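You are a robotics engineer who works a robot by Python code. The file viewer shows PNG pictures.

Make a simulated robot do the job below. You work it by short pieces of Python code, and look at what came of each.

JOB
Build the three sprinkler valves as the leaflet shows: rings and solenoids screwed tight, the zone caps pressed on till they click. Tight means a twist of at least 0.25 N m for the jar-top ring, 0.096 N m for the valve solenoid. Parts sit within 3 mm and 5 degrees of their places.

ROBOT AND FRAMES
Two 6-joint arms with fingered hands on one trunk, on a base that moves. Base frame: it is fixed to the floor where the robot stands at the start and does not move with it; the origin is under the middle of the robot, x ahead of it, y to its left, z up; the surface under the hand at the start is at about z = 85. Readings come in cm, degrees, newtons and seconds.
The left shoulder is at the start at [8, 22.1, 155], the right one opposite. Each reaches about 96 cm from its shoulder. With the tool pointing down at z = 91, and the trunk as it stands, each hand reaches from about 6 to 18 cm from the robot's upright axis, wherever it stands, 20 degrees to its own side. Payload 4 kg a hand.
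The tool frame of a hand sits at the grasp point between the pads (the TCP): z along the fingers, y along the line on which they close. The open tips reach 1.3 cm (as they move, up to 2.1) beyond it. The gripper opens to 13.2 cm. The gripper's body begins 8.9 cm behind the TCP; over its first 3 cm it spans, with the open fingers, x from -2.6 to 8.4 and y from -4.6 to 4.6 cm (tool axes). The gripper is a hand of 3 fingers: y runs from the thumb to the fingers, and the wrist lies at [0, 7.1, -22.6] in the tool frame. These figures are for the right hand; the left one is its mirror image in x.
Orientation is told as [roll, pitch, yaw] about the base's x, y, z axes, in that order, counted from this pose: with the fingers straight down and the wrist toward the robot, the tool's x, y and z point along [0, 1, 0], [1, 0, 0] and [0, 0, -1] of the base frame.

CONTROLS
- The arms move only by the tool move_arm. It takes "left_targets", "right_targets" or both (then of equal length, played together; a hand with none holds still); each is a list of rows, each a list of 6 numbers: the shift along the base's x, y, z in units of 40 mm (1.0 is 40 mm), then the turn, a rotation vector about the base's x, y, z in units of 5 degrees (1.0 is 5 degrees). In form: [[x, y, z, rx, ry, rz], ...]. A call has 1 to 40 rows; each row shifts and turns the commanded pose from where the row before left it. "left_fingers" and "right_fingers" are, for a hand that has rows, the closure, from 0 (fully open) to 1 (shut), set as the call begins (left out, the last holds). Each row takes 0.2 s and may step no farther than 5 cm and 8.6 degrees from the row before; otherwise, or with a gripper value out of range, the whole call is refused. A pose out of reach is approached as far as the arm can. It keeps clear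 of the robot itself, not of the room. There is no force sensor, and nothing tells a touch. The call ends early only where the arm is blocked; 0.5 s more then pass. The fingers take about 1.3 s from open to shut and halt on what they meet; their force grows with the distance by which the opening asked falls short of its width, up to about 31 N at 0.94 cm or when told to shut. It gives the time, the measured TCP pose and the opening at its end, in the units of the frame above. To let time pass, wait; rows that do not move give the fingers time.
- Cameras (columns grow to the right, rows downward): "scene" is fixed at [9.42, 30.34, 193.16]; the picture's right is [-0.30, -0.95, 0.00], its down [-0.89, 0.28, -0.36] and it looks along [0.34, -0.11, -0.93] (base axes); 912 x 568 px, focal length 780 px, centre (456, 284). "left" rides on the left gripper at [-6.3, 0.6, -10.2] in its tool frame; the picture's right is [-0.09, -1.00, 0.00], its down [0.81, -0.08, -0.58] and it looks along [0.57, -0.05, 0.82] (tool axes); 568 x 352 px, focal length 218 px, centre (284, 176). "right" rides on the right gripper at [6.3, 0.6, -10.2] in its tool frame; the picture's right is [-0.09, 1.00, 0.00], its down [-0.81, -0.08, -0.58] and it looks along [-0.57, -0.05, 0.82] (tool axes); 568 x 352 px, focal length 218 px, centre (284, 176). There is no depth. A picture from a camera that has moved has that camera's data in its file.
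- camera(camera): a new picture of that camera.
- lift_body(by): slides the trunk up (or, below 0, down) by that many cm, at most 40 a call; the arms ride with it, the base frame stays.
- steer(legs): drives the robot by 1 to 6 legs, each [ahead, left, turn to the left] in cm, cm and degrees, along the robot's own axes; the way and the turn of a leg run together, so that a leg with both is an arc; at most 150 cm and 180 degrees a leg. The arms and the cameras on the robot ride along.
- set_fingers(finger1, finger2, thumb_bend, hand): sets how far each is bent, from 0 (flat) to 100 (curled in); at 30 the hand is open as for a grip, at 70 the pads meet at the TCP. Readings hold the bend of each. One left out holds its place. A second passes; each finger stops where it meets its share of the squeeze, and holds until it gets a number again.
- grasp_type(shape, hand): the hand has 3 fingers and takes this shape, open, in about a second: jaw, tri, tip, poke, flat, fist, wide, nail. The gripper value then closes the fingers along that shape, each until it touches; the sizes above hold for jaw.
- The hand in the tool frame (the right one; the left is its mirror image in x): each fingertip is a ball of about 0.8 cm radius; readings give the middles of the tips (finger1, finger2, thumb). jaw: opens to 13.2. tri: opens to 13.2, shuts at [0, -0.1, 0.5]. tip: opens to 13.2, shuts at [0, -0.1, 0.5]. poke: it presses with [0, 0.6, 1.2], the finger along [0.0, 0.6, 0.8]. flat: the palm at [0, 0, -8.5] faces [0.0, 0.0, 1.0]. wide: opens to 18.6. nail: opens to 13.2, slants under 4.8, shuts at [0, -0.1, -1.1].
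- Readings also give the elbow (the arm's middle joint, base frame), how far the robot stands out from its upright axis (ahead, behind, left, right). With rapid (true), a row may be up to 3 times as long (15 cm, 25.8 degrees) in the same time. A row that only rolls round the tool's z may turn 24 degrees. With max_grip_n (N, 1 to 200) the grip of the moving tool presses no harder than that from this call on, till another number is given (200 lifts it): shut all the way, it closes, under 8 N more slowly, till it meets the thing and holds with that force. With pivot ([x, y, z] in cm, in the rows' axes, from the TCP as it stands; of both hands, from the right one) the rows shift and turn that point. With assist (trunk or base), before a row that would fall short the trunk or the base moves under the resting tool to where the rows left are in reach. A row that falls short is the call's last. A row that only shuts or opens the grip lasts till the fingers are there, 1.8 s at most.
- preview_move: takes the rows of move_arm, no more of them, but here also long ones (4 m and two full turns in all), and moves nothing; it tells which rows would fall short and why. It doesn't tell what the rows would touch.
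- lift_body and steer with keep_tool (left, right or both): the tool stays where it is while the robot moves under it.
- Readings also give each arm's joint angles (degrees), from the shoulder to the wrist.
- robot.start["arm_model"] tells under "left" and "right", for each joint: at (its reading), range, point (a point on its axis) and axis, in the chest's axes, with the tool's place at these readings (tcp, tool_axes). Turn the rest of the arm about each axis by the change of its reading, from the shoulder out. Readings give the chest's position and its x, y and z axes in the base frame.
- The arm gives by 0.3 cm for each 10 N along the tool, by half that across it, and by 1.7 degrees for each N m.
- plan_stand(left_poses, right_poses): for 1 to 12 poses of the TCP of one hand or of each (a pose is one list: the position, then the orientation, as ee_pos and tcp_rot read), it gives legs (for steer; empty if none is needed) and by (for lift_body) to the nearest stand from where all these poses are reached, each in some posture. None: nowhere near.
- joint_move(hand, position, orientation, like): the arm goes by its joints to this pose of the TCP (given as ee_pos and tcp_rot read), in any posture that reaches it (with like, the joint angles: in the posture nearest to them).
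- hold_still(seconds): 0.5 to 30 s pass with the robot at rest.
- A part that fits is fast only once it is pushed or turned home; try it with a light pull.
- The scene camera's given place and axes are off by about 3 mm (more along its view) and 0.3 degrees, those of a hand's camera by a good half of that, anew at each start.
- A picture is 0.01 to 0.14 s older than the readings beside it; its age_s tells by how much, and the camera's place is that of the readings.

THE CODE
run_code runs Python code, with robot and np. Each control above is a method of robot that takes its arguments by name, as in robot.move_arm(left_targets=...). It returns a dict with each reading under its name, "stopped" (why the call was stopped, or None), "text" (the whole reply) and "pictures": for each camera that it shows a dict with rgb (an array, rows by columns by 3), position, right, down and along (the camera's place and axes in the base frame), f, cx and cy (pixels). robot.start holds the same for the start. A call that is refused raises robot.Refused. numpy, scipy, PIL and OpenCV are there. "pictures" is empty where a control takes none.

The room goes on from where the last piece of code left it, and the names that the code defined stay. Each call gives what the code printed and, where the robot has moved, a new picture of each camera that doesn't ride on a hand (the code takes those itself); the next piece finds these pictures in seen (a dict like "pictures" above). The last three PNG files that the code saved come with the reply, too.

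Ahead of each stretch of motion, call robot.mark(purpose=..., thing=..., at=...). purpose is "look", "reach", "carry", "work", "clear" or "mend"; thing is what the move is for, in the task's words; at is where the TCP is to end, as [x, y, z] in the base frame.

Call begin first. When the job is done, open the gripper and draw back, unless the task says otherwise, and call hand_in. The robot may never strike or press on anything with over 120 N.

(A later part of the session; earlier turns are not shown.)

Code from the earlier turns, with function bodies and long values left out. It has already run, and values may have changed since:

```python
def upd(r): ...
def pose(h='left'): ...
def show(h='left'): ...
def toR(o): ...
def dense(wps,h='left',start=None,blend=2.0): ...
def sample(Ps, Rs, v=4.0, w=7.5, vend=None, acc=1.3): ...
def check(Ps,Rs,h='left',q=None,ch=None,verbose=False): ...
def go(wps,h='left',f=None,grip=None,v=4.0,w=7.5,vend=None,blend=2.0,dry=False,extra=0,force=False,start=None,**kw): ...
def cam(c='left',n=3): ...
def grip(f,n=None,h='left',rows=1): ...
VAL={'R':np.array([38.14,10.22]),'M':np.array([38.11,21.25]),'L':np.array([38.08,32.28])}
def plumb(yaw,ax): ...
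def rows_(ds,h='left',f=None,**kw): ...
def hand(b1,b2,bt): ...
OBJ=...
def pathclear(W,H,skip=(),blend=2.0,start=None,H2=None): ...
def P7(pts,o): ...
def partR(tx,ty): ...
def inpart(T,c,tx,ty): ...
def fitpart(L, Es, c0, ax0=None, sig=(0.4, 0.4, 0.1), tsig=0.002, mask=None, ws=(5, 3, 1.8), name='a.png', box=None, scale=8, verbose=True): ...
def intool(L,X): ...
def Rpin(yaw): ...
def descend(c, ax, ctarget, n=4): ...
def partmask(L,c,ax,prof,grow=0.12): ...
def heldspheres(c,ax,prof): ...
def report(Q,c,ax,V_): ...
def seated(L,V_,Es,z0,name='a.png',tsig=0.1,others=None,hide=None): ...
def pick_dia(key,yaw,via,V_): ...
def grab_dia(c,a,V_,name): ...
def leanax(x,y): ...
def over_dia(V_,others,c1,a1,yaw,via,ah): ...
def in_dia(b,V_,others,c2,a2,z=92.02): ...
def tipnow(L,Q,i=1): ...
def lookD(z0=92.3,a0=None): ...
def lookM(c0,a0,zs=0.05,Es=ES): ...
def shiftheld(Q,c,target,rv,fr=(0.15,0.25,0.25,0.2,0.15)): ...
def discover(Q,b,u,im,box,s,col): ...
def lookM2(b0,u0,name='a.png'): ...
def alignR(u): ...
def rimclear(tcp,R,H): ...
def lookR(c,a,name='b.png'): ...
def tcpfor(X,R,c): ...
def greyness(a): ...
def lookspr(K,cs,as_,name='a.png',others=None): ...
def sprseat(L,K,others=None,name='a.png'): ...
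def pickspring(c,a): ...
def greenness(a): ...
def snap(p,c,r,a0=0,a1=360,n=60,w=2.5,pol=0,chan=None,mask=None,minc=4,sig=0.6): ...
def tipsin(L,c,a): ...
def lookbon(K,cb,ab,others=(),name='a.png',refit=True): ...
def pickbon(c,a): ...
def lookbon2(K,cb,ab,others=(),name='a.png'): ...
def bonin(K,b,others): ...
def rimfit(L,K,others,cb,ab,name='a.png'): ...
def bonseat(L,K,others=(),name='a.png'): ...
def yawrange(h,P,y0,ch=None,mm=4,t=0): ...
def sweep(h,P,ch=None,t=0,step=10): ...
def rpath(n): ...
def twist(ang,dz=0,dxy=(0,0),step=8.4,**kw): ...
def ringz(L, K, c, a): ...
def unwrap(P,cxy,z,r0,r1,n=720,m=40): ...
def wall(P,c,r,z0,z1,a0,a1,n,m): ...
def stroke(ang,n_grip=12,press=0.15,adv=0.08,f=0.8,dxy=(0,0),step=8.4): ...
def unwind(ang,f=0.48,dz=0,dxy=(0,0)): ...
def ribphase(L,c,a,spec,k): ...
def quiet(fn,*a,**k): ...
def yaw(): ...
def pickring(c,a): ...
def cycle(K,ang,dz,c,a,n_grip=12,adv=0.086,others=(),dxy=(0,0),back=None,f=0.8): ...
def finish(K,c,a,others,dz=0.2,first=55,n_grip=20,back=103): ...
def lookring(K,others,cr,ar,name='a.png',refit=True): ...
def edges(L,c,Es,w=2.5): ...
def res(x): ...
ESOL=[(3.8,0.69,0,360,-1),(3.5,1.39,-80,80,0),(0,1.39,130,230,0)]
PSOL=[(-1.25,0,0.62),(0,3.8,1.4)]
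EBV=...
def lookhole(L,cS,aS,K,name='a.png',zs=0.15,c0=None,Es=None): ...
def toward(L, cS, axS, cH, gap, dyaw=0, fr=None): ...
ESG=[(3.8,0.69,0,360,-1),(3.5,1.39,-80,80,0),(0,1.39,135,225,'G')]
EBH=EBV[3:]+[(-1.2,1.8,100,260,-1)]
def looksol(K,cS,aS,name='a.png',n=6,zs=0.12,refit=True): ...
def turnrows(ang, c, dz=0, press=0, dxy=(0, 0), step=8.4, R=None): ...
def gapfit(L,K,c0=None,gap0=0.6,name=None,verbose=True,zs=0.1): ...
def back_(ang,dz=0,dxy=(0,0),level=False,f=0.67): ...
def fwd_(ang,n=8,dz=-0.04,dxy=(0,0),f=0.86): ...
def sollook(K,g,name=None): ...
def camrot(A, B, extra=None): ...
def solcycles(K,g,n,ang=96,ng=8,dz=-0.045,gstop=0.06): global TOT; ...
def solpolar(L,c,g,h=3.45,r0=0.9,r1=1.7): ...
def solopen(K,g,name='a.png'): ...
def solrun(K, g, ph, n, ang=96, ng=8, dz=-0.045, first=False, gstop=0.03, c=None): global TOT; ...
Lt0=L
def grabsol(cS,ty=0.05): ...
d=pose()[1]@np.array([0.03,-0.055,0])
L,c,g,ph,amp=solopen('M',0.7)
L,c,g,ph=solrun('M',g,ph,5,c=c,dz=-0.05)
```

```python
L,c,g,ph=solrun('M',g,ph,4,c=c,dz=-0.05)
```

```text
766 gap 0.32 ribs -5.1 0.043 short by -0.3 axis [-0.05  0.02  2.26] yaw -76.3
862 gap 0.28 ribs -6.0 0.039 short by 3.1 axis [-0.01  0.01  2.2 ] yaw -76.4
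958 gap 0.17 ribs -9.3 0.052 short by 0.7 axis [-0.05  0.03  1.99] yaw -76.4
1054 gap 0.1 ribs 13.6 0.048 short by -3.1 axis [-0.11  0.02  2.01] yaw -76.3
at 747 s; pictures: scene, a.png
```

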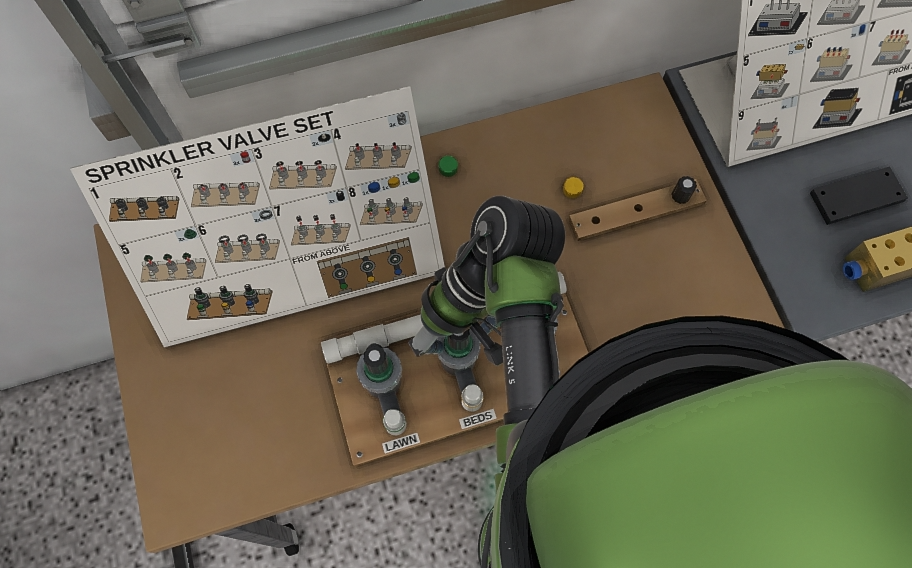

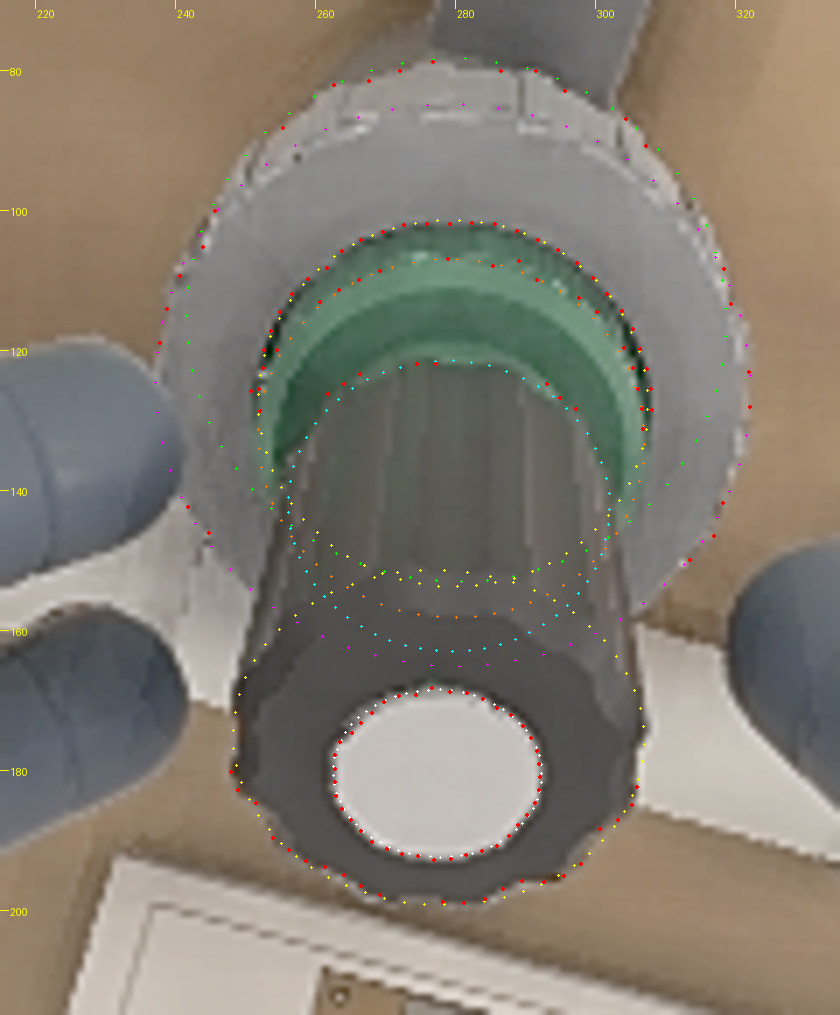

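```python
def soltight(K,c,g,ph,stages=(52,22,22),ng=11):
    d=pose()[1]@np.array([c[0]-0.02,c[1]-0.05,0]);y0=yaw();tot=0
    for i,a in enumerate(stages):
        rs=[(0,0,0,0,0,-a*x) for x in ([0.12,0.25,0.28,0.23,0.12] if a>30 else [0.25,0.5,0.25])]
        if i==0:rows_([np.r_[d[:2],-0.02],(0,0,0)]+rs,f=0.9,max_grip_n=ng)
        else:rows_(rs)
        tot+=a;L,c,g,p1,amp=solopen(K,g);slip=(p1-ph+5)%30-5;lag=tot-(y0-yaw())%360
        print('turned',tot,'slip',round(slip,1),'amp',amp,'lag',round(lag,2),'gap',round(g,2));ph=p1
        if i>0 and slip>8:return L,c,g,True
    return L,c,g,False
robot.mark(purpose='work',thing='tighten the middle solenoid',at=[38.05,21.3,97.5])
B,c,g,ok=soltight('M',c,g,ph);print(ok);show()
```

```text
turned 52 slip 7.5 amp 0.034 lag 0.2 gap 0.08
turned 74 slip 14.3 amp 0.04 lag 0.3 gap 0.17
True
t 749.8 stop None pos [38.04, 21.38, 97.45] rot [0.3, -0.2, -150.0] w 2.29 
  tips [[-1.19, 1.64, 0.35], [1.22, 1.77, 0.56], [-0.02, -2.0, 0.31]] bend [66.0, 64.0, 62.0] 
  q [-9.9, -21.6, 0.0, 114.3, -27.3, -62.8, -133.9] chest [0.19, 0.0, 158.52]
at 750 s; pictures: scene, a.png
```

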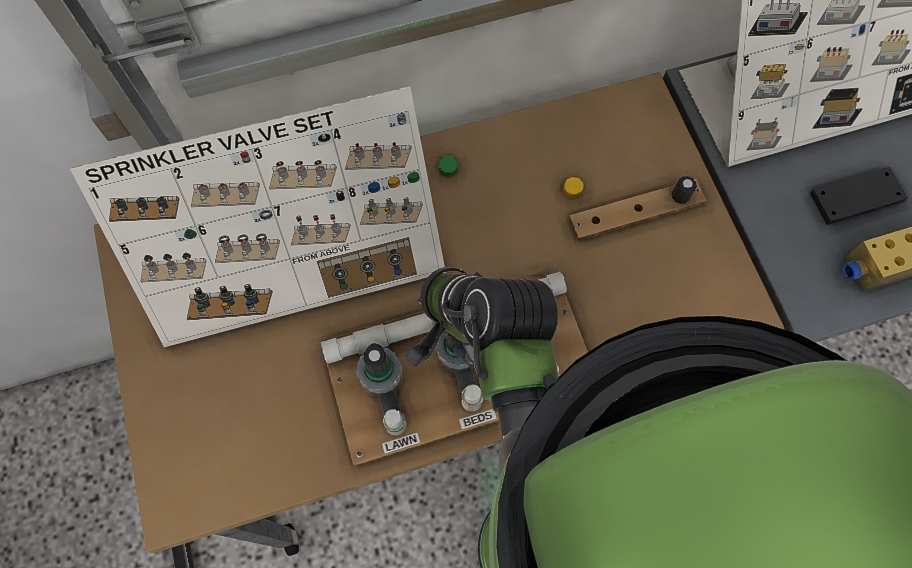

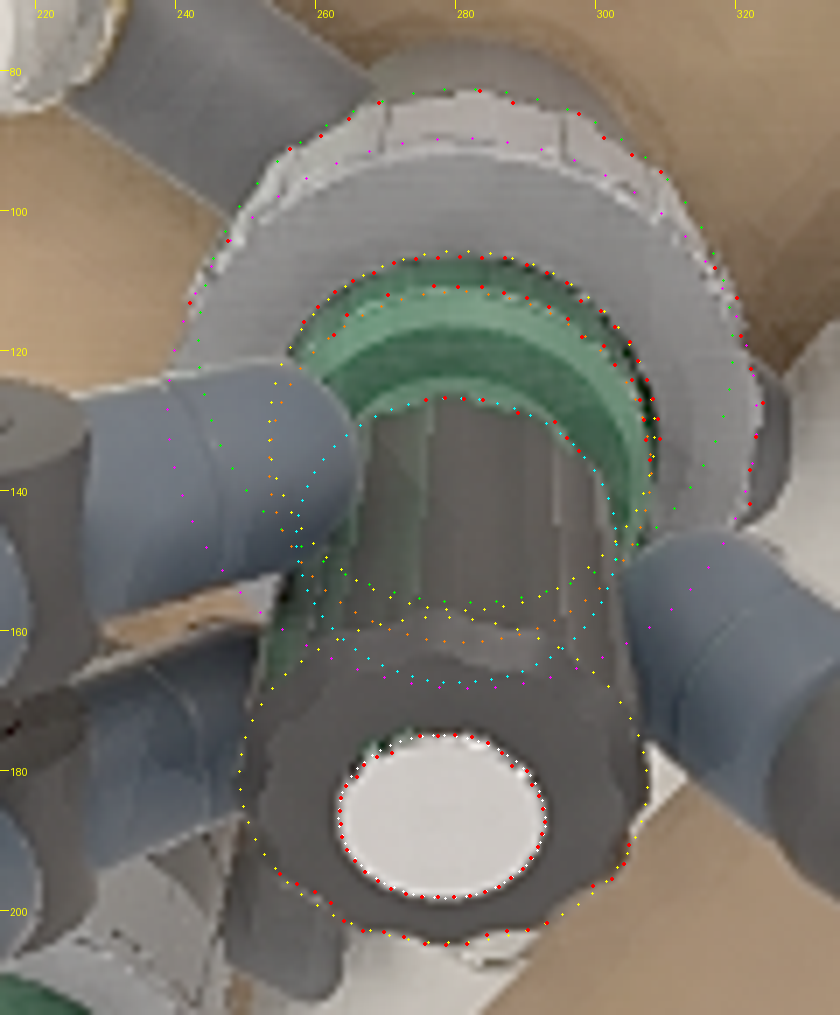

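```python
p0=solopen('M',g)[3]
rows_([(0,0,0,0,0,-a) for a in (3,6,3)]);B,c,g,p1,amp=solopen('M',g);print('slip',(p1-p0+5)%30-5,amp,yaw(),g)
grip(0.56);C=cam('left',5);print(camrot(B,C),yaw())
```

```text
slip 12.7 0.028 -161.79999999999998 0.08234596748802689
(array([-0.04,  0.08,  0.24]), array([0.04, 0.16, 0.05]), 245, np.float64(0.17)) -162.09999999999997
at 752 s; pictures: scene, a.png
```

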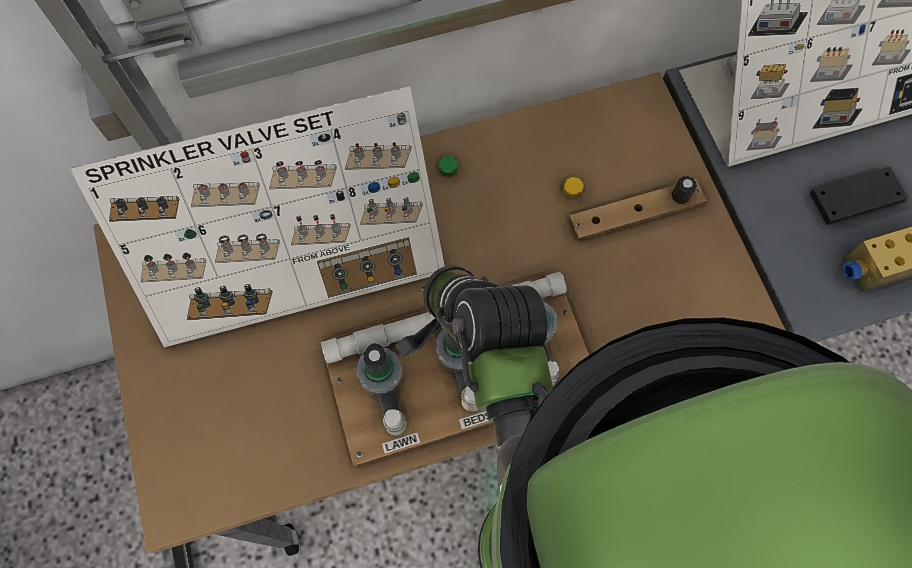

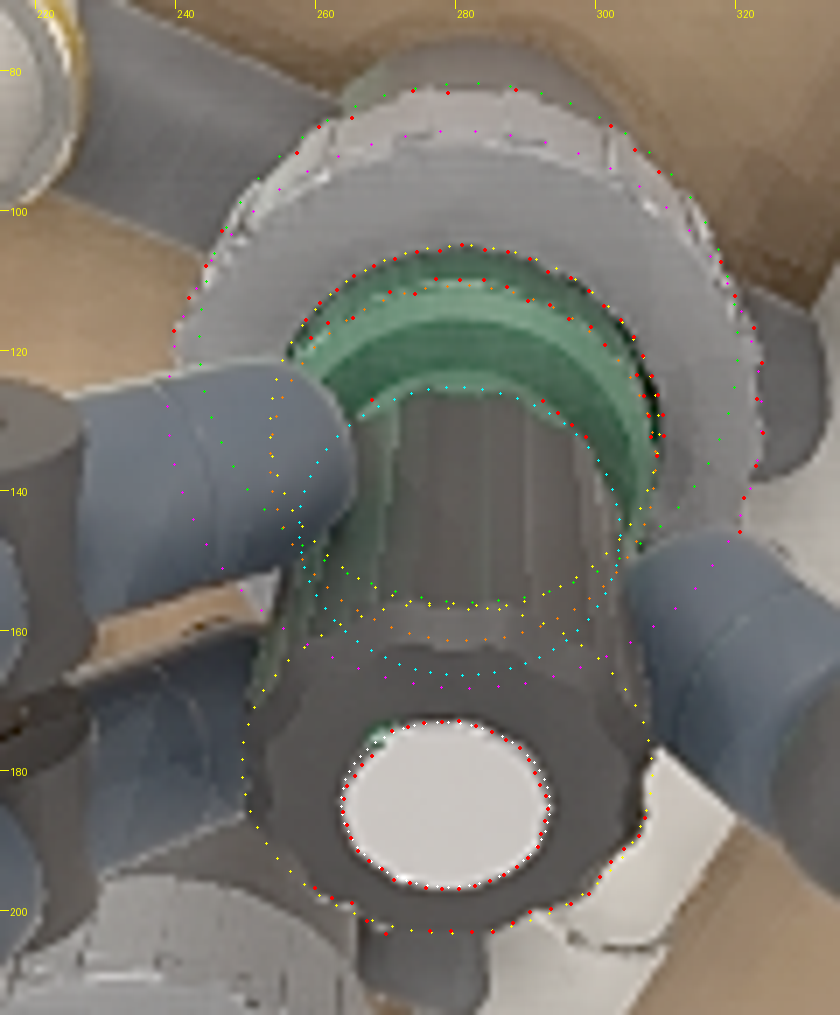

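```python
OBJ['vM']=(OBJ['vM'][0],OBJ['vM'][1]+[(1.42,99.4)])
c0=Lt0['R'].T@(np.r_[52.66,-19.2,86.4]-Lt0['tcp']);fitpart(Lt0,ESOL,c0,sig=(0.4,0.4,0.05),name=None)
for z in (92.4,91.5,90,88.4):print(z,yawrange('left',[52.7,-19.2,z],-192))
p,R=pose();Xs=np.array([52.72,-19.2,92.4])
W=[(np.r_[p[:2],102.6],R),(np.array([44,4,101.3]),toR(-172)),(np.array([51.3,-15.5,96.8]),toR(-187)),(Xs,toR(-191))]
pathclear(W,hand(52,52,52),blend=1.5);go(W,dry=True,blend=1.5)
```

```text
base [6.83 0.84 5.65] lean [-0.28 -0.2 ] n [30, 15, 16] rms 0.42 | world [ 52.72 -19.22  86.56]
92.4 [(-216, [-43.0, 30.0, 44.0, -8.0, -34.0, -168.0]), (-168, [-48.0, 43.0, 21.0, -46.0, -51.0, -94.0])]
91.5 [(-216, [-43.0, 31.0, 40.0, -9.0, -32.0, -167.0]), (-172, [-48.0, 46.0, 12.0, -49.0, -45.0, -92.0])]
90 [(-216, [-43.0, 34.0, 33.0, -10.0, -27.0, -165.0]), (-188, [-47.0, 41.0, 20.0, -43.0, -36.0, -111.0])]
88.4 ('unreach', np.float64(1.1))
closest ((1.34, 'vM', 30), array([37.9, 21.2, 97.5]))
[37.9  21.22 98.79] [   0.    -0.5 -162.1] [  -7.  -22.  117.  -18.  -59. -151.] 0.0
[ 37.9   21.21 101.29] [   0.    -0.5 -162.1] [  -7.  -22.  121.  -17.  -63. -152.] 0.0
[ 38.89  18.44 102.39] [   0.01   -0.42 -163.7 ] [ -13.  -20.  121.  -20.  -67. -149.] 0.0
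[ 40.18  14.8  102.12] [   0.01   -0.31 -165.79] [ -19.  -17.  118.  -22.  -68. -145.] 0.0
[ 41.46  11.16 101.84] [   0.01   -0.21 -167.88] [ -25.  -13.  115.  -24.  -70. -142.] 0.0
[ 42.75   7.52 101.57] [   0.01   -0.1  -169.98] [ -29.   -9.  111.  -25.  -71. -139.] 0.0
[ 44.05   3.89 101.23] [   0.      0.   -172.09] [ -33.   -5.  106.  -26.  -71. -137.] 0.0
[ 45.37   0.34 100.45] [   0.      0.   -174.82] [ -36.   -0.  100.  -27.  -70. -136.] 0.0
[46.7  -3.21 99.64] [   0.      0.   -177.54] [ -39.    4.   94.  -27.  -68. -135.] 0.0
[48.02 -6.75 98.82] [  0.     0.   179.73] [ -41.    9.   86.  -27.  -65. -135.] 0.0
[ 49.35 -10.29  98.  ] [  0.   0. 177.] [ -43.   14.   78.  -28.  -62. -134.] 0.0
[ 50.63 -13.7   97.21] [  0.     0.   174.38] [ -44.   19.   69.  -28.  -59. -133.] 0.0
[ 51.58 -16.23  95.92] [  0.     0.   172.21] [ -45.   24.   60.  -29.  -54. -132.] 0.0
[ 52.14 -17.68  94.21] [  0.     0.   170.64] [ -46.   28.   51.  -30.  -49. -129.] 0.0
[ 52.52 -18.67  93.03] [  0.     0.   169.58] [ -46.   31.   43.  -32.  -45. -127.] 0.0
[ 52.72 -19.2   92.4 ] [  0.   0. 169.] [ -46.   33.   38.  -34.  -42. -125.] 0.0
check (np.float64(19.7), np.float64(0.0), array([ -46.,   33.,   38.,  -34.,  -42., -125.])) 16 rows
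every row is in reach
left fingertips at the last pose, as now bent (base frame): [[49.3, -17.3, 91.9], [48.8, -19.6, 91.9], [56.4, -19.9, 92.1]]
at 752 s; pictures: scene
```

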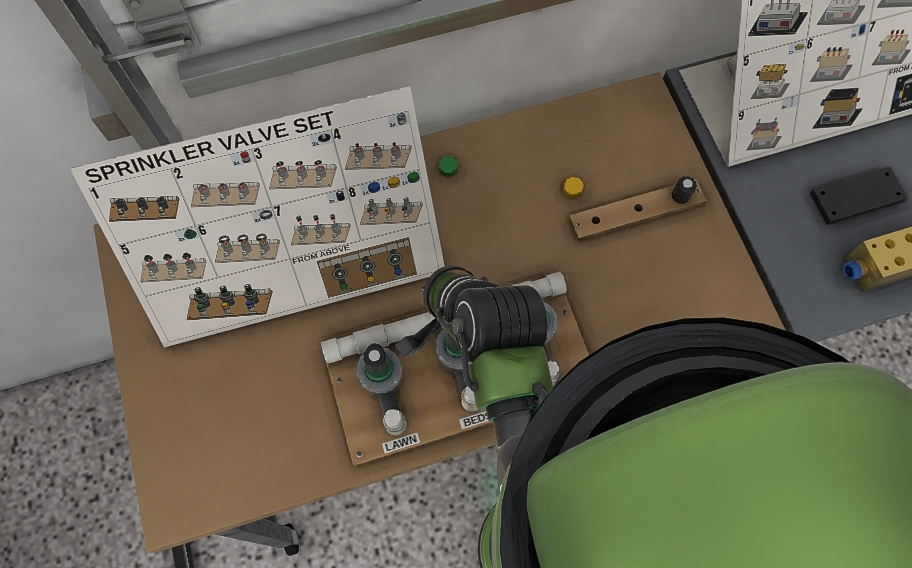

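```python
robot.mark(purpose='reach',thing='third solenoid',at=[52.7,-19.2,88.4])
go(W,blend=1.5,f=0.62);show()
L=cam('left',5);Lu0=L
c0=L['R'].T@(np.r_[52.72,-19.22,86.45]-L['tcp']);cS,aS=fitpart(L,ESOL,c0,sig=(0.4,0.4,0.1),name='a.png')
```

```text
t 756.9 stop None pos [52.67, -19.21, 92.37] rot [-0.2, 0.3, 169.1] w 4.92 
  tips [[-1.21, 3.32, 0.54], [1.21, 3.34, 0.66], [0.02, -3.42, 0.45]] bend [55.0, 55.0, 55.0] 
  q [-46.8, 31.8, 0.0, 41.2, -33.6, -43.5, -125.5] chest [0.29, -0.27, 158.38]
base [ 0.1  -0.07  5.93] lean [0.19 0.3 ] n [30, 26, 16] rms 0.39 | world [ 52.76 -19.31  86.44]
at 757 s; pictures: scene, a.png
```

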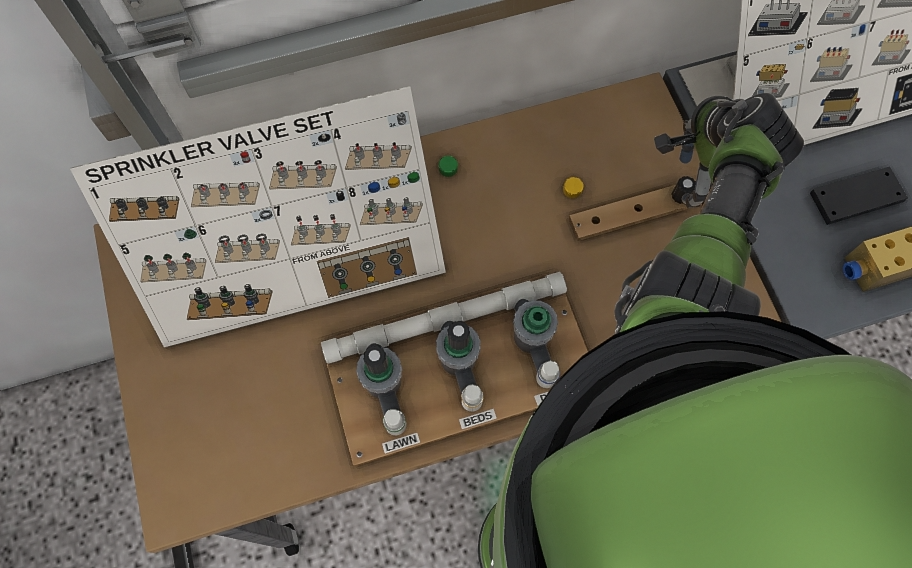

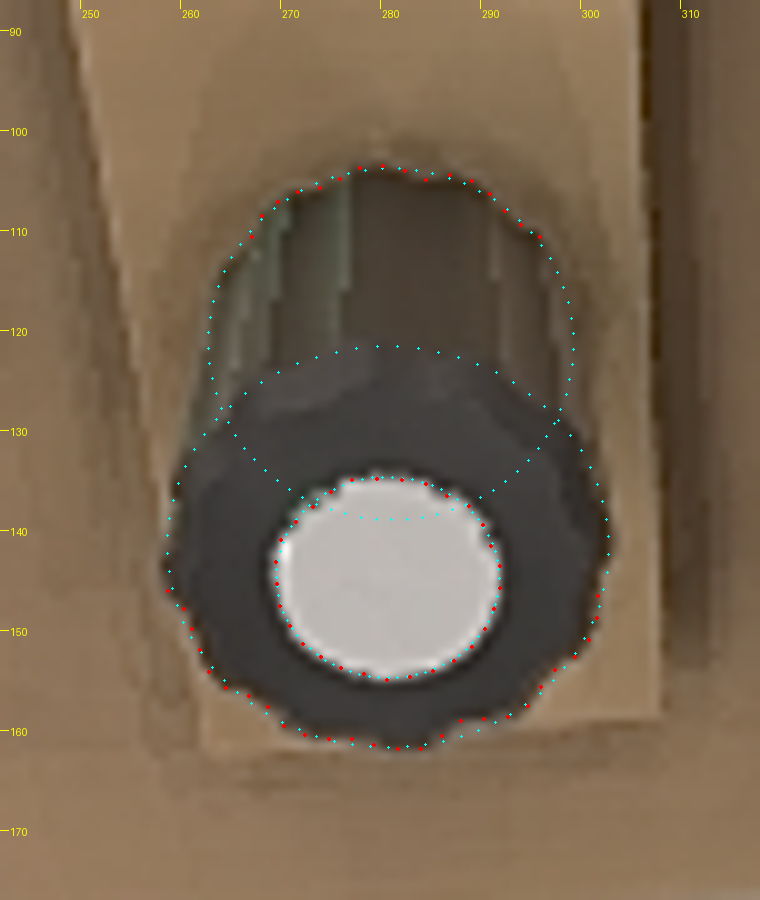

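```python
upd(robot.lift_body(by=-3.95));show()
L=cam('left',5);c,a=fitpart(L,ESOL,[0.08,-0.07,2.0],sig=(0.4,0.4,0.15),name=None)
d=L['R']@np.array([c[0],c[1]-0.17,c[2]-2.0]);print(d)
rows_([d,(0,0,0)],f=0.86,max_grip_n=8);show()
L=cam('left',5);cS,aS=fitpart(L,ESOL,[0,0.13,2.0],sig=(0.4,0.4,0.1),tsig=0.03,name='a.png');tipsin(L,cS,aS);Lu2=L
```

```text
t 758.2 stop None pos [52.68, -19.2, 88.45] rot [-0.2, 0.5, 169.0] w 4.92 
  tips [[-1.21, 3.32, 0.54], [1.21, 3.34, 0.66], [0.02, -3.42, 0.45]] bend [55.0, 55.0, 55.0] 
  q [-46.8, 31.8, 0.0, 41.3, -33.5, -43.6, -125.6] chest [0.15, -0.35, 154.53]
base [ 0.08 -0.07  2.1 ] lean [0.18 0.49] n [30, 26, 16] rms 0.51 | world [ 52.76 -19.29  86.35]
[ 0.23 -0.13 -0.1 ]
t 759.1 stop None pos [52.86, -19.35, 88.42] rot [-0.2, 0.3, 169.0] w 2.49 
  tips [[-1.27, 1.83, 0.5], [1.22, 1.86, 0.48], [-0.01, -2.0, 0.31]] bend [63.0, 63.0, 63.0] 
  q [-46.7, 32.7, 0.0, 39.5, -34.0, -42.8, -125.0] chest [0.18, -0.36, 154.52]
base [-0.04  0.1   1.91] lean [ 1.01 -0.28] n [27, 20, 13] rms 0.42 | world [ 52.78 -19.29  86.51]
tips r,h [(2.1, 1.44), (2.17, 1.42), (2.11, 1.59)]
at 759 s; pictures: scene, a.png
```

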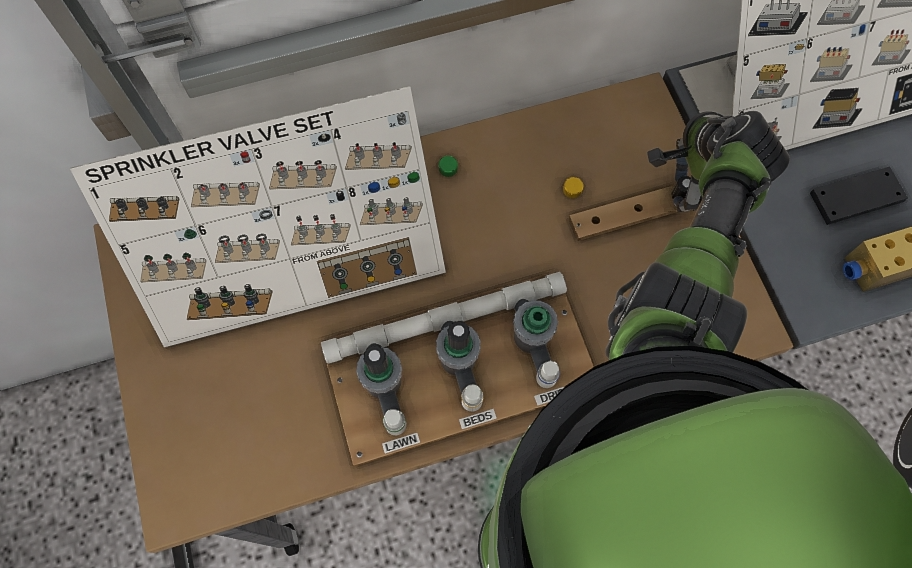

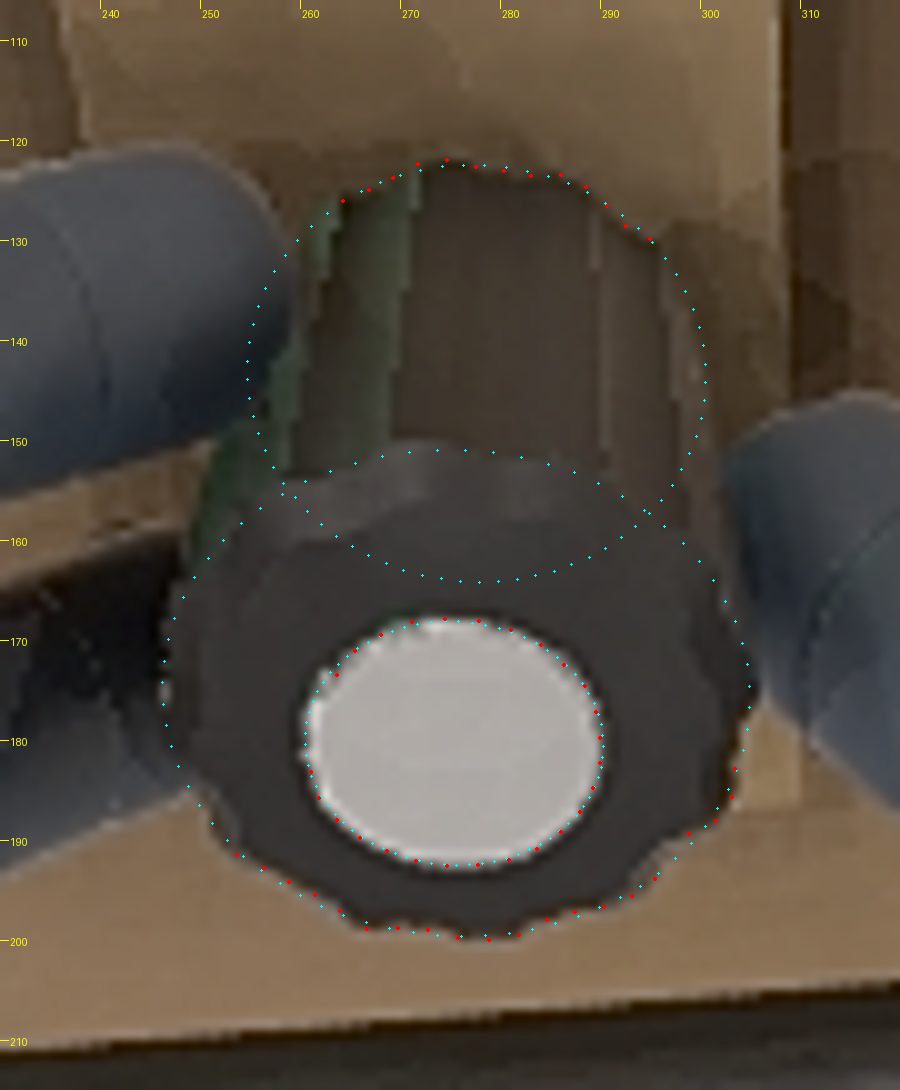

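```python
OBJ.pop('sol3',None)
axS=np.array([0.015,-0.002,1]);Rf=plumb(-102,axS);Xf=tcpfor([*VAL['R'],98.1],Rf,cS)-[0.08,0.05,0]
robot.mark(purpose='carry',thing='third solenoid to the right valve',at=Xf.round(1).tolist())
upd(robot.lift_body(by=3.95));show()
p,R=pose()
W=[(np.array([50,-14,97.5]),toR(-172)),(np.array([41.5,3,100.6]),toR(-122)),(Xf,Rf)]
H=np.vstack([hand(63,63,64),heldspheres(cS,aS,PSOL)]);assert pathclear(W,H)>0.8
print(check(*sample(*dense(W,'left',None,2),v=3.6,w=7.5,vend=None)))
go(W,blend=2,v=3.6);show()
L=cam('left',6);Lu3=L
cS,aS=fitpart(L,ESG,cS,ax0=aS,sig=(0.3,0.3,0.05),tsig=0.03,name='b.png');tipsin(L,cS,aS)
cH,aH=lookhole(L,cS,aS,'R',Es=EBV+[EBH[-1]],zs=0.1)
```

```text
t 760.4 stop None pos [52.95, -19.34, 92.32] rot [-0.2, 0.3, 169.0] w 2.32 
  tips [[-1.27, 1.83, 0.5], [1.22, 1.86, 0.48], [-0.04, -1.87, 0.32]] bend [64.0, 64.0, 63.0] 
  q [-46.8, 32.8, 0.0, 39.3, -34.1, -42.8, -124.9] chest [0.34, -0.16, 158.5]
closest ((1.22, 'vR', 76), array([ 38.1,  10.3, 100. ]))
(np.float64(4.1), np.float64(0.01), array([ -33.,   -6.,  105.,  -40., -111.,  -81.]))
t 763.9 stop None pos [38.04, 10.19, 100.02] rot [-0.9, 0.0, -102.2] w 2.31 
  tips [[-1.27, 1.83, 0.5], [1.22, 1.86, 0.48], [-0.04, -1.87, 0.32]] bend [64.0, 64.0, 63.0] 
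  q [-33.2, -5.9, 0.0, 105.2, -39.7, -111.1, -80.2] chest [0.28, -0.11, 158.63]
base [-0.08  0.1   1.95] lean [ 0.72 -0.03] n [28, 21, 14] rms 0.49 | world [37.91 10.11 98.07]
tips r,h [(2.09, 1.46), (2.19, 1.45), (1.98, 1.63)]
base [ 0.03 -0.04  4.46] lean [ 1.39 -0.06] n [1, 6, 1, 26, 11, 4, 13, 23] rms 0.55 | world [38.01 10.23 95.56]
hole top [ 0.04 -0.04  4.46] gap 2.51 hole - stub tip (tool xy) [ 0.1  -0.14]
at 764 s; pictures: scene, b.png, a.png
```

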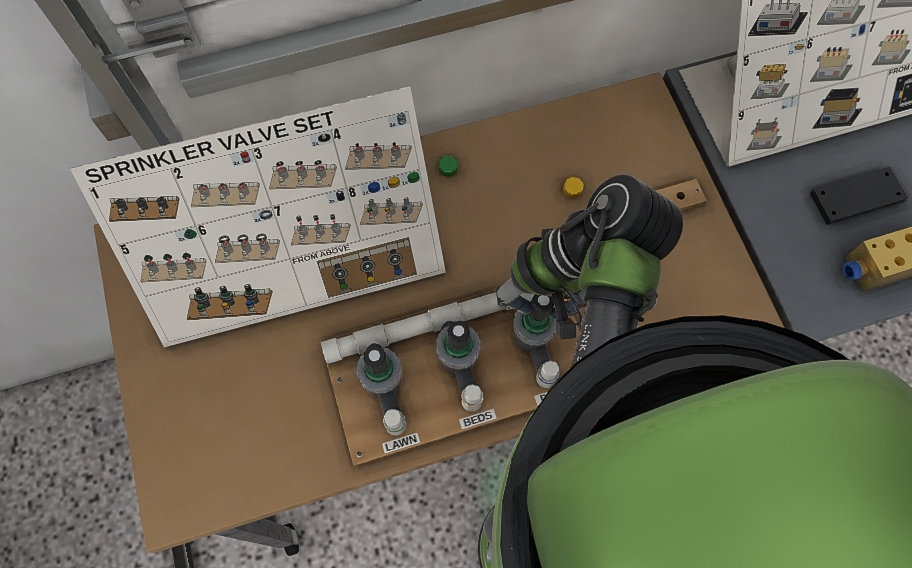

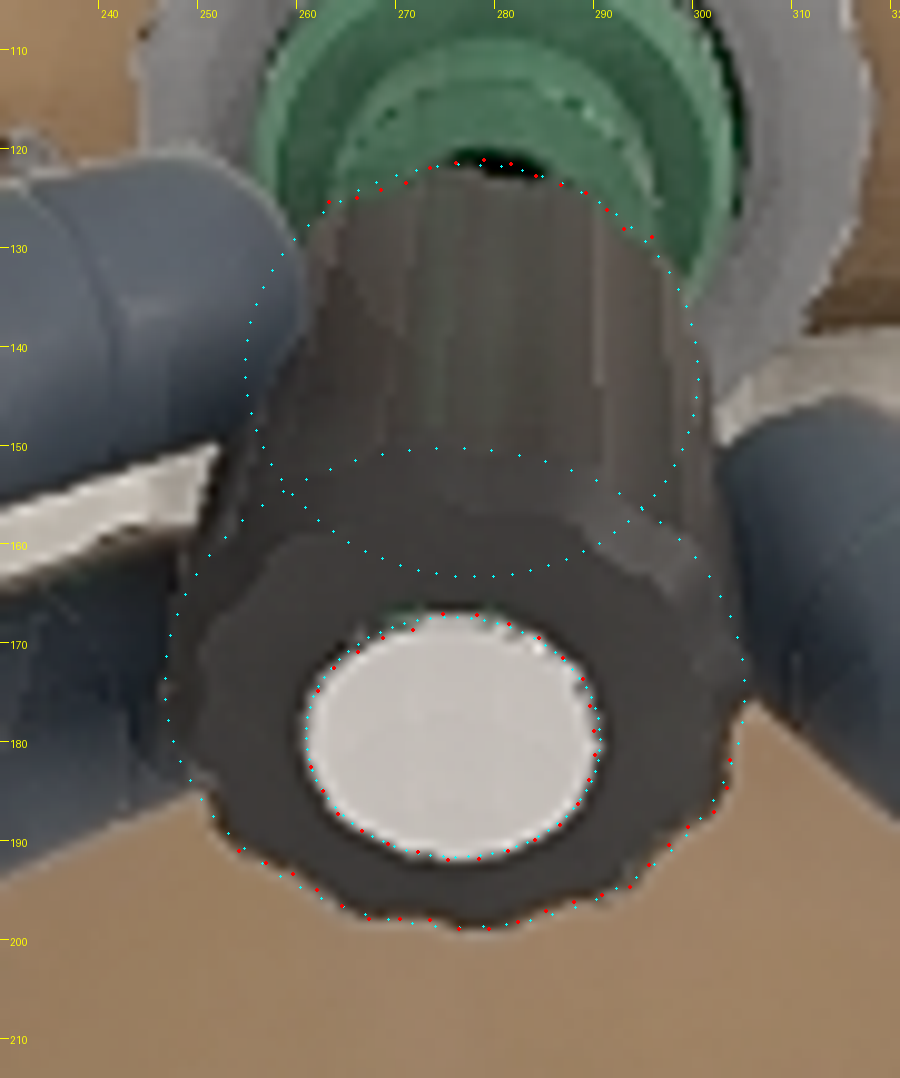

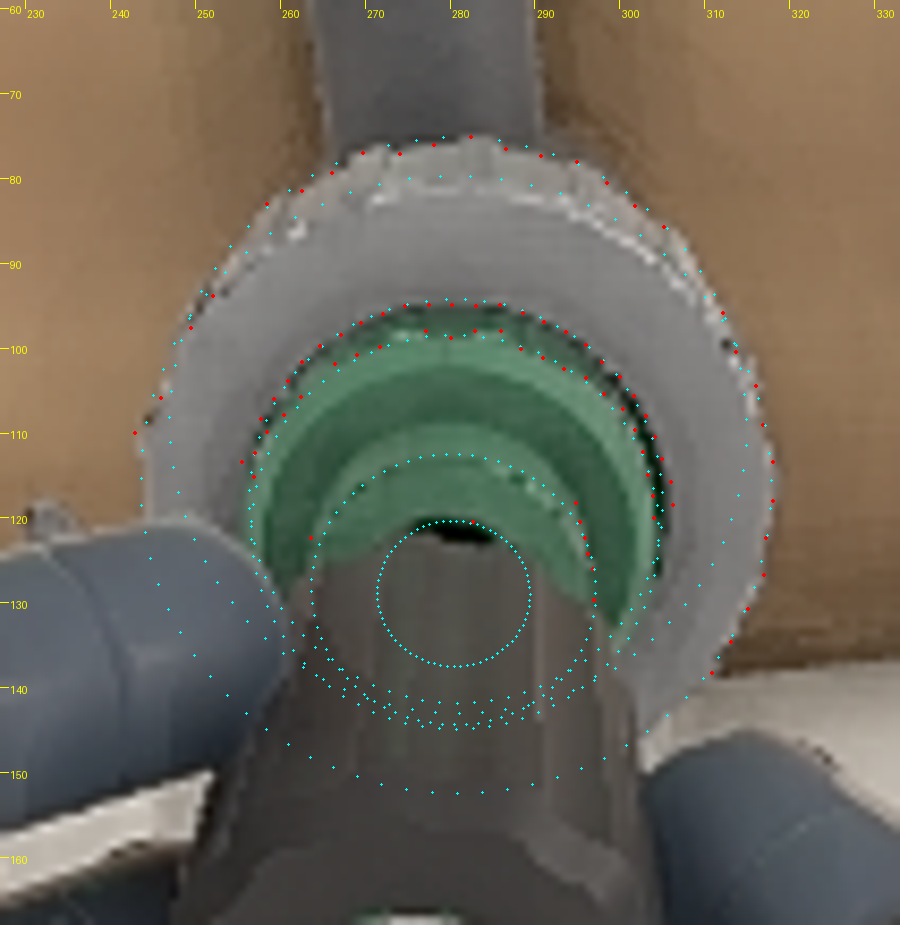

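```python
cS=np.array([-0.05,0.1,1.95])
robot.mark(purpose='carry',thing='third solenoid into the right bonnet',at=[38.05,10.25,98.2])
rs=toward(L,cS,None,cH,1.2,dyaw=3.5);print(np.round(rs,2))
rows_(rs);show()
L,c_,a_,cH=looksol('R',cS,aS,refit=False,zs=0.08);Lu4=L
```

```text
[[ 0.05  0.08 -0.53 -0.   -0.    2.1 ]
 [ 0.03  0.05 -0.55 -0.   -0.    1.4 ]
 [ 0.    0.   -0.24 -0.   -0.    0.  ]]
t 764.9 stop None pos [38.08, 10.45, 98.69] rot [-0.4, -0.1, -98.7] w 2.31 
  tips [[-1.27, 1.83, 0.5], [1.22, 1.86, 0.48], [-0.04, -1.87, 0.32]] bend [64.0, 64.0, 63.0] 
  q [-32.5, -5.7, 0.0, 102.9, -38.8, -110.9, -76.1] chest [0.27, -0.1, 158.62]
base [0.04 0.22 3.23] lean [ 0.5  -0.11] n [24, 10, 4, 13, 14] rms 0.44 | world [38.07 10.22 95.46]
hole top [0.04 0.22 3.23] gap 1.28 hole - stub tip (tool xy) [0.08 0.12]
at 765 s; pictures: scene, a.png
```

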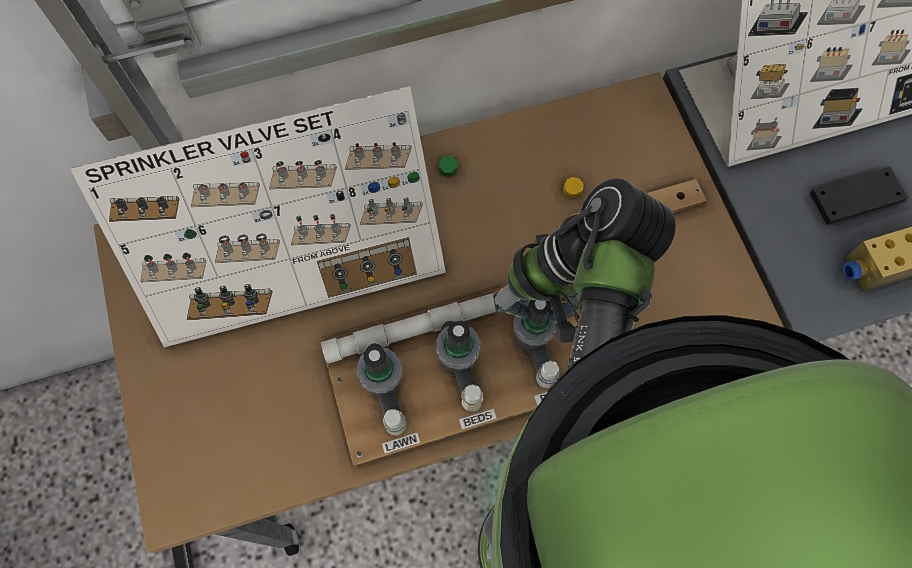

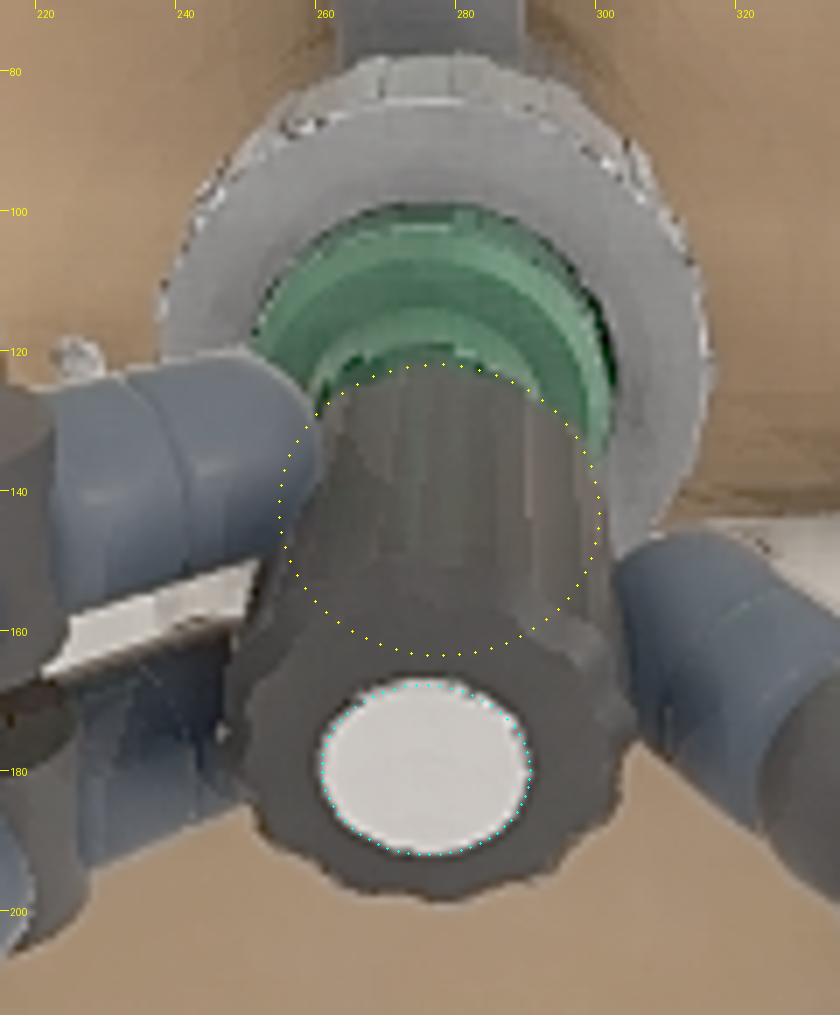

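```python
d=pose()[1]@np.array([0.06,0.09,0])
rows_([np.r_[d[:2],-0.15],(0,0,-0.3),(0,0,-0.19)]);L=cam('left',5);c,g,dn=gapfit(L,'R',gap0=0.75,name='b.png');show()
assert g<0.9
robot.mark(purpose='work',thing='screw the right solenoid in',at=[38.05,10.25,97.6])
rows_(turnrows(-92.5,[c[0],c[1],c[2]],dz=-0.06));TOT=92;show()
L=cam('left',5);c,g,dn=gapfit(L,'R',gap0=0.72,name='a.png')
```

```text
hole [-0.05  0.12  2.76] gap 0.734 disc off [ 0. -0.] rms 0.5
t 765.8 stop None pos [38.12, 10.3, 98.27] rot [-0.4, 0.0, -98.7] w 2.31 
  tips [[-1.27, 1.83, 0.5], [1.22, 1.86, 0.48], [-0.04, -1.87, 0.32]] bend [63.0, 64.0, 63.0] 
  q [-32.6, -5.5, 0.0, 101.8, -38.6, -110.4, -75.5] chest [0.09, -0.09, 158.38]
t 769.0 stop None pos [38.24, 10.06, 98.14] rot [-0.3, 0.0, 168.9] w 2.41 
  tips [[-1.27, 1.86, 0.36], [1.24, 1.81, 0.47], [-0.04, -1.87, 0.32]] bend [64.0, 64.0, 63.0] 
  q [-24.9, -19.4, 0.0, 113.8, -11.0, -55.8, -163.4] chest [0.18, -0.06, 158.56]
hole [-0.11  0.08  2.63] gap 0.711 disc off [ 0.01 -0.  ] rms 0.51
at 769 s; pictures: scene, b.png, a.png
```

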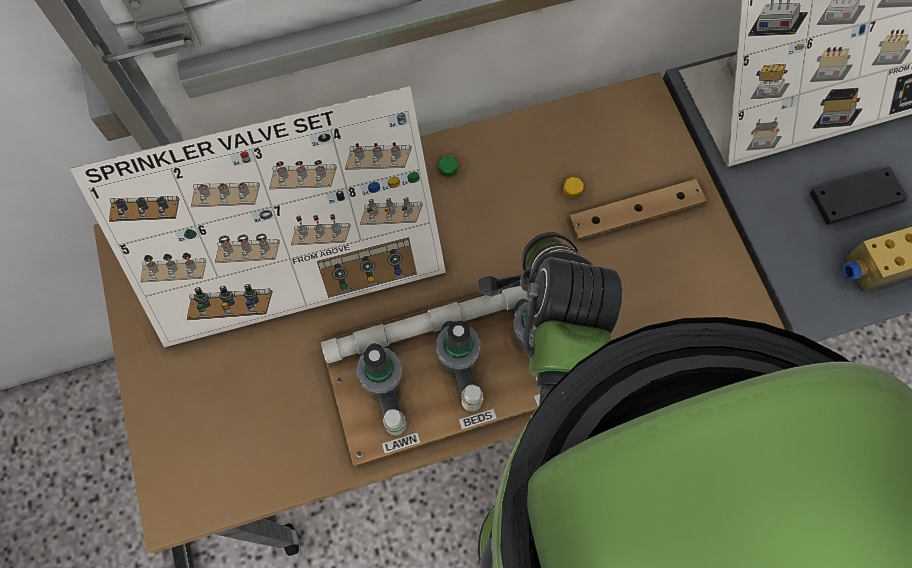

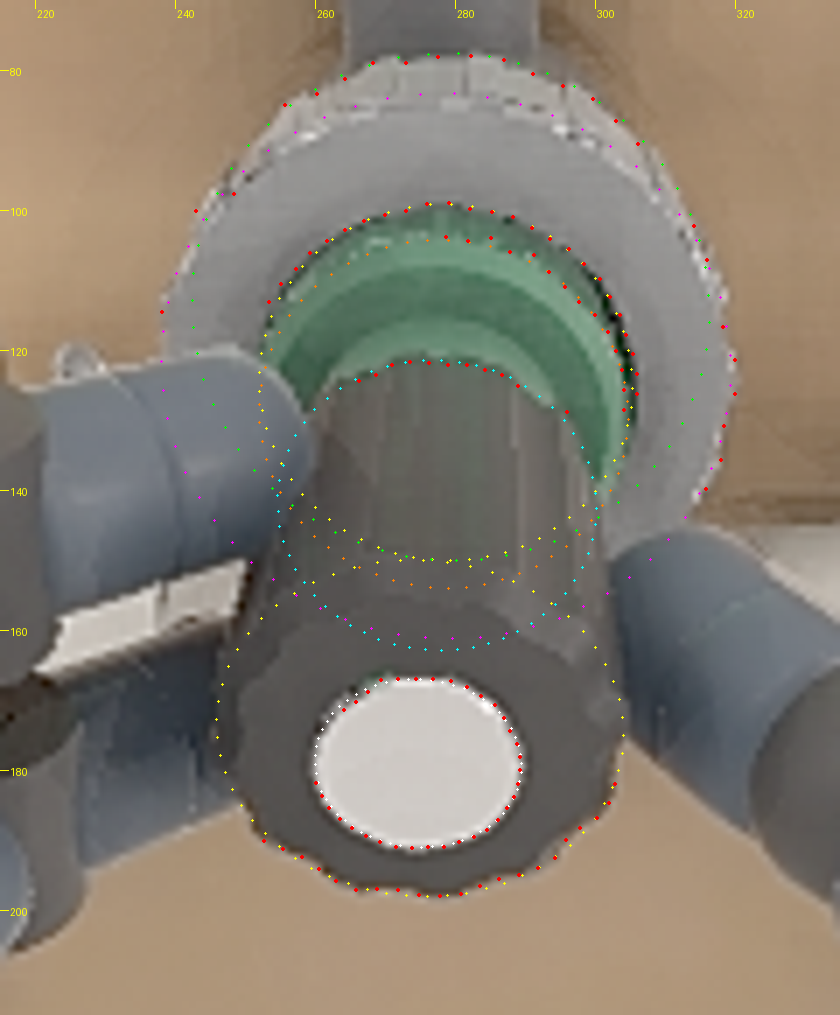

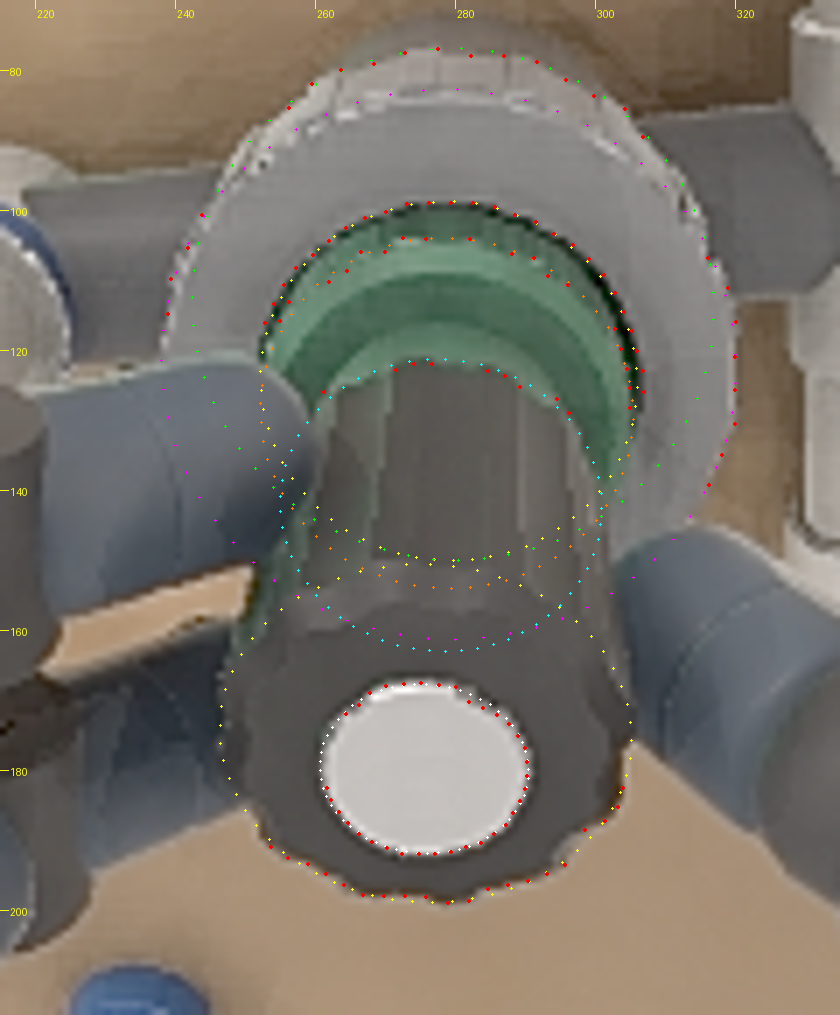

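```python
LB0=L
back_(95,dz=-0.08,level=True);L,c,g,ph,amp=solopen('R',0.7);print(c,g,ph,amp,yaw());show()
L,c,g,ph=solrun('R',g,None,5,c=c,dz=-0.05)
```

```text
[-0.12 -0.13  2.48] 0.6498911782910622 7.5 0.043 -96.20000000000002
t 771.0 stop None pos [38.27, 10.03, 97.97] rot [-0.2, -0.1, -96.2] w 4.32 
  tips [[-1.16, 3.04, 0.49], [1.26, 2.98, 0.49], [-0.06, -3.17, 0.4]] bend [57.0, 57.0, 57.0] 
  q [-32.9, -5.0, 0.0, 101.0, -38.0, -111.6, -72.9] chest [0.22, -0.08, 158.56]
188 gap 0.57 ribs 8.2 0.032 short by None axis [ 0.02 -0.01  2.26] yaw -96.0
284 gap 0.53 ribs 4.7 0.033 short by 0.5 axis [-0.06  0.    2.28] yaw -96.2
380 gap 0.5 ribs 0.6 0.037 short by -0.1 axis [-0.05  0.03  2.19] yaw -96.3
476 gap 0.49 ribs -3.2 0.038 short by 0.2 axis [-0.02  0.04  2.31] yaw -96.2
572 gap 0.33 ribs -8.1 0.041 short by -0.9 axis [-0.03  0.    2.11] yaw -96.4
at 801 s; pictures: scene, a.png
```

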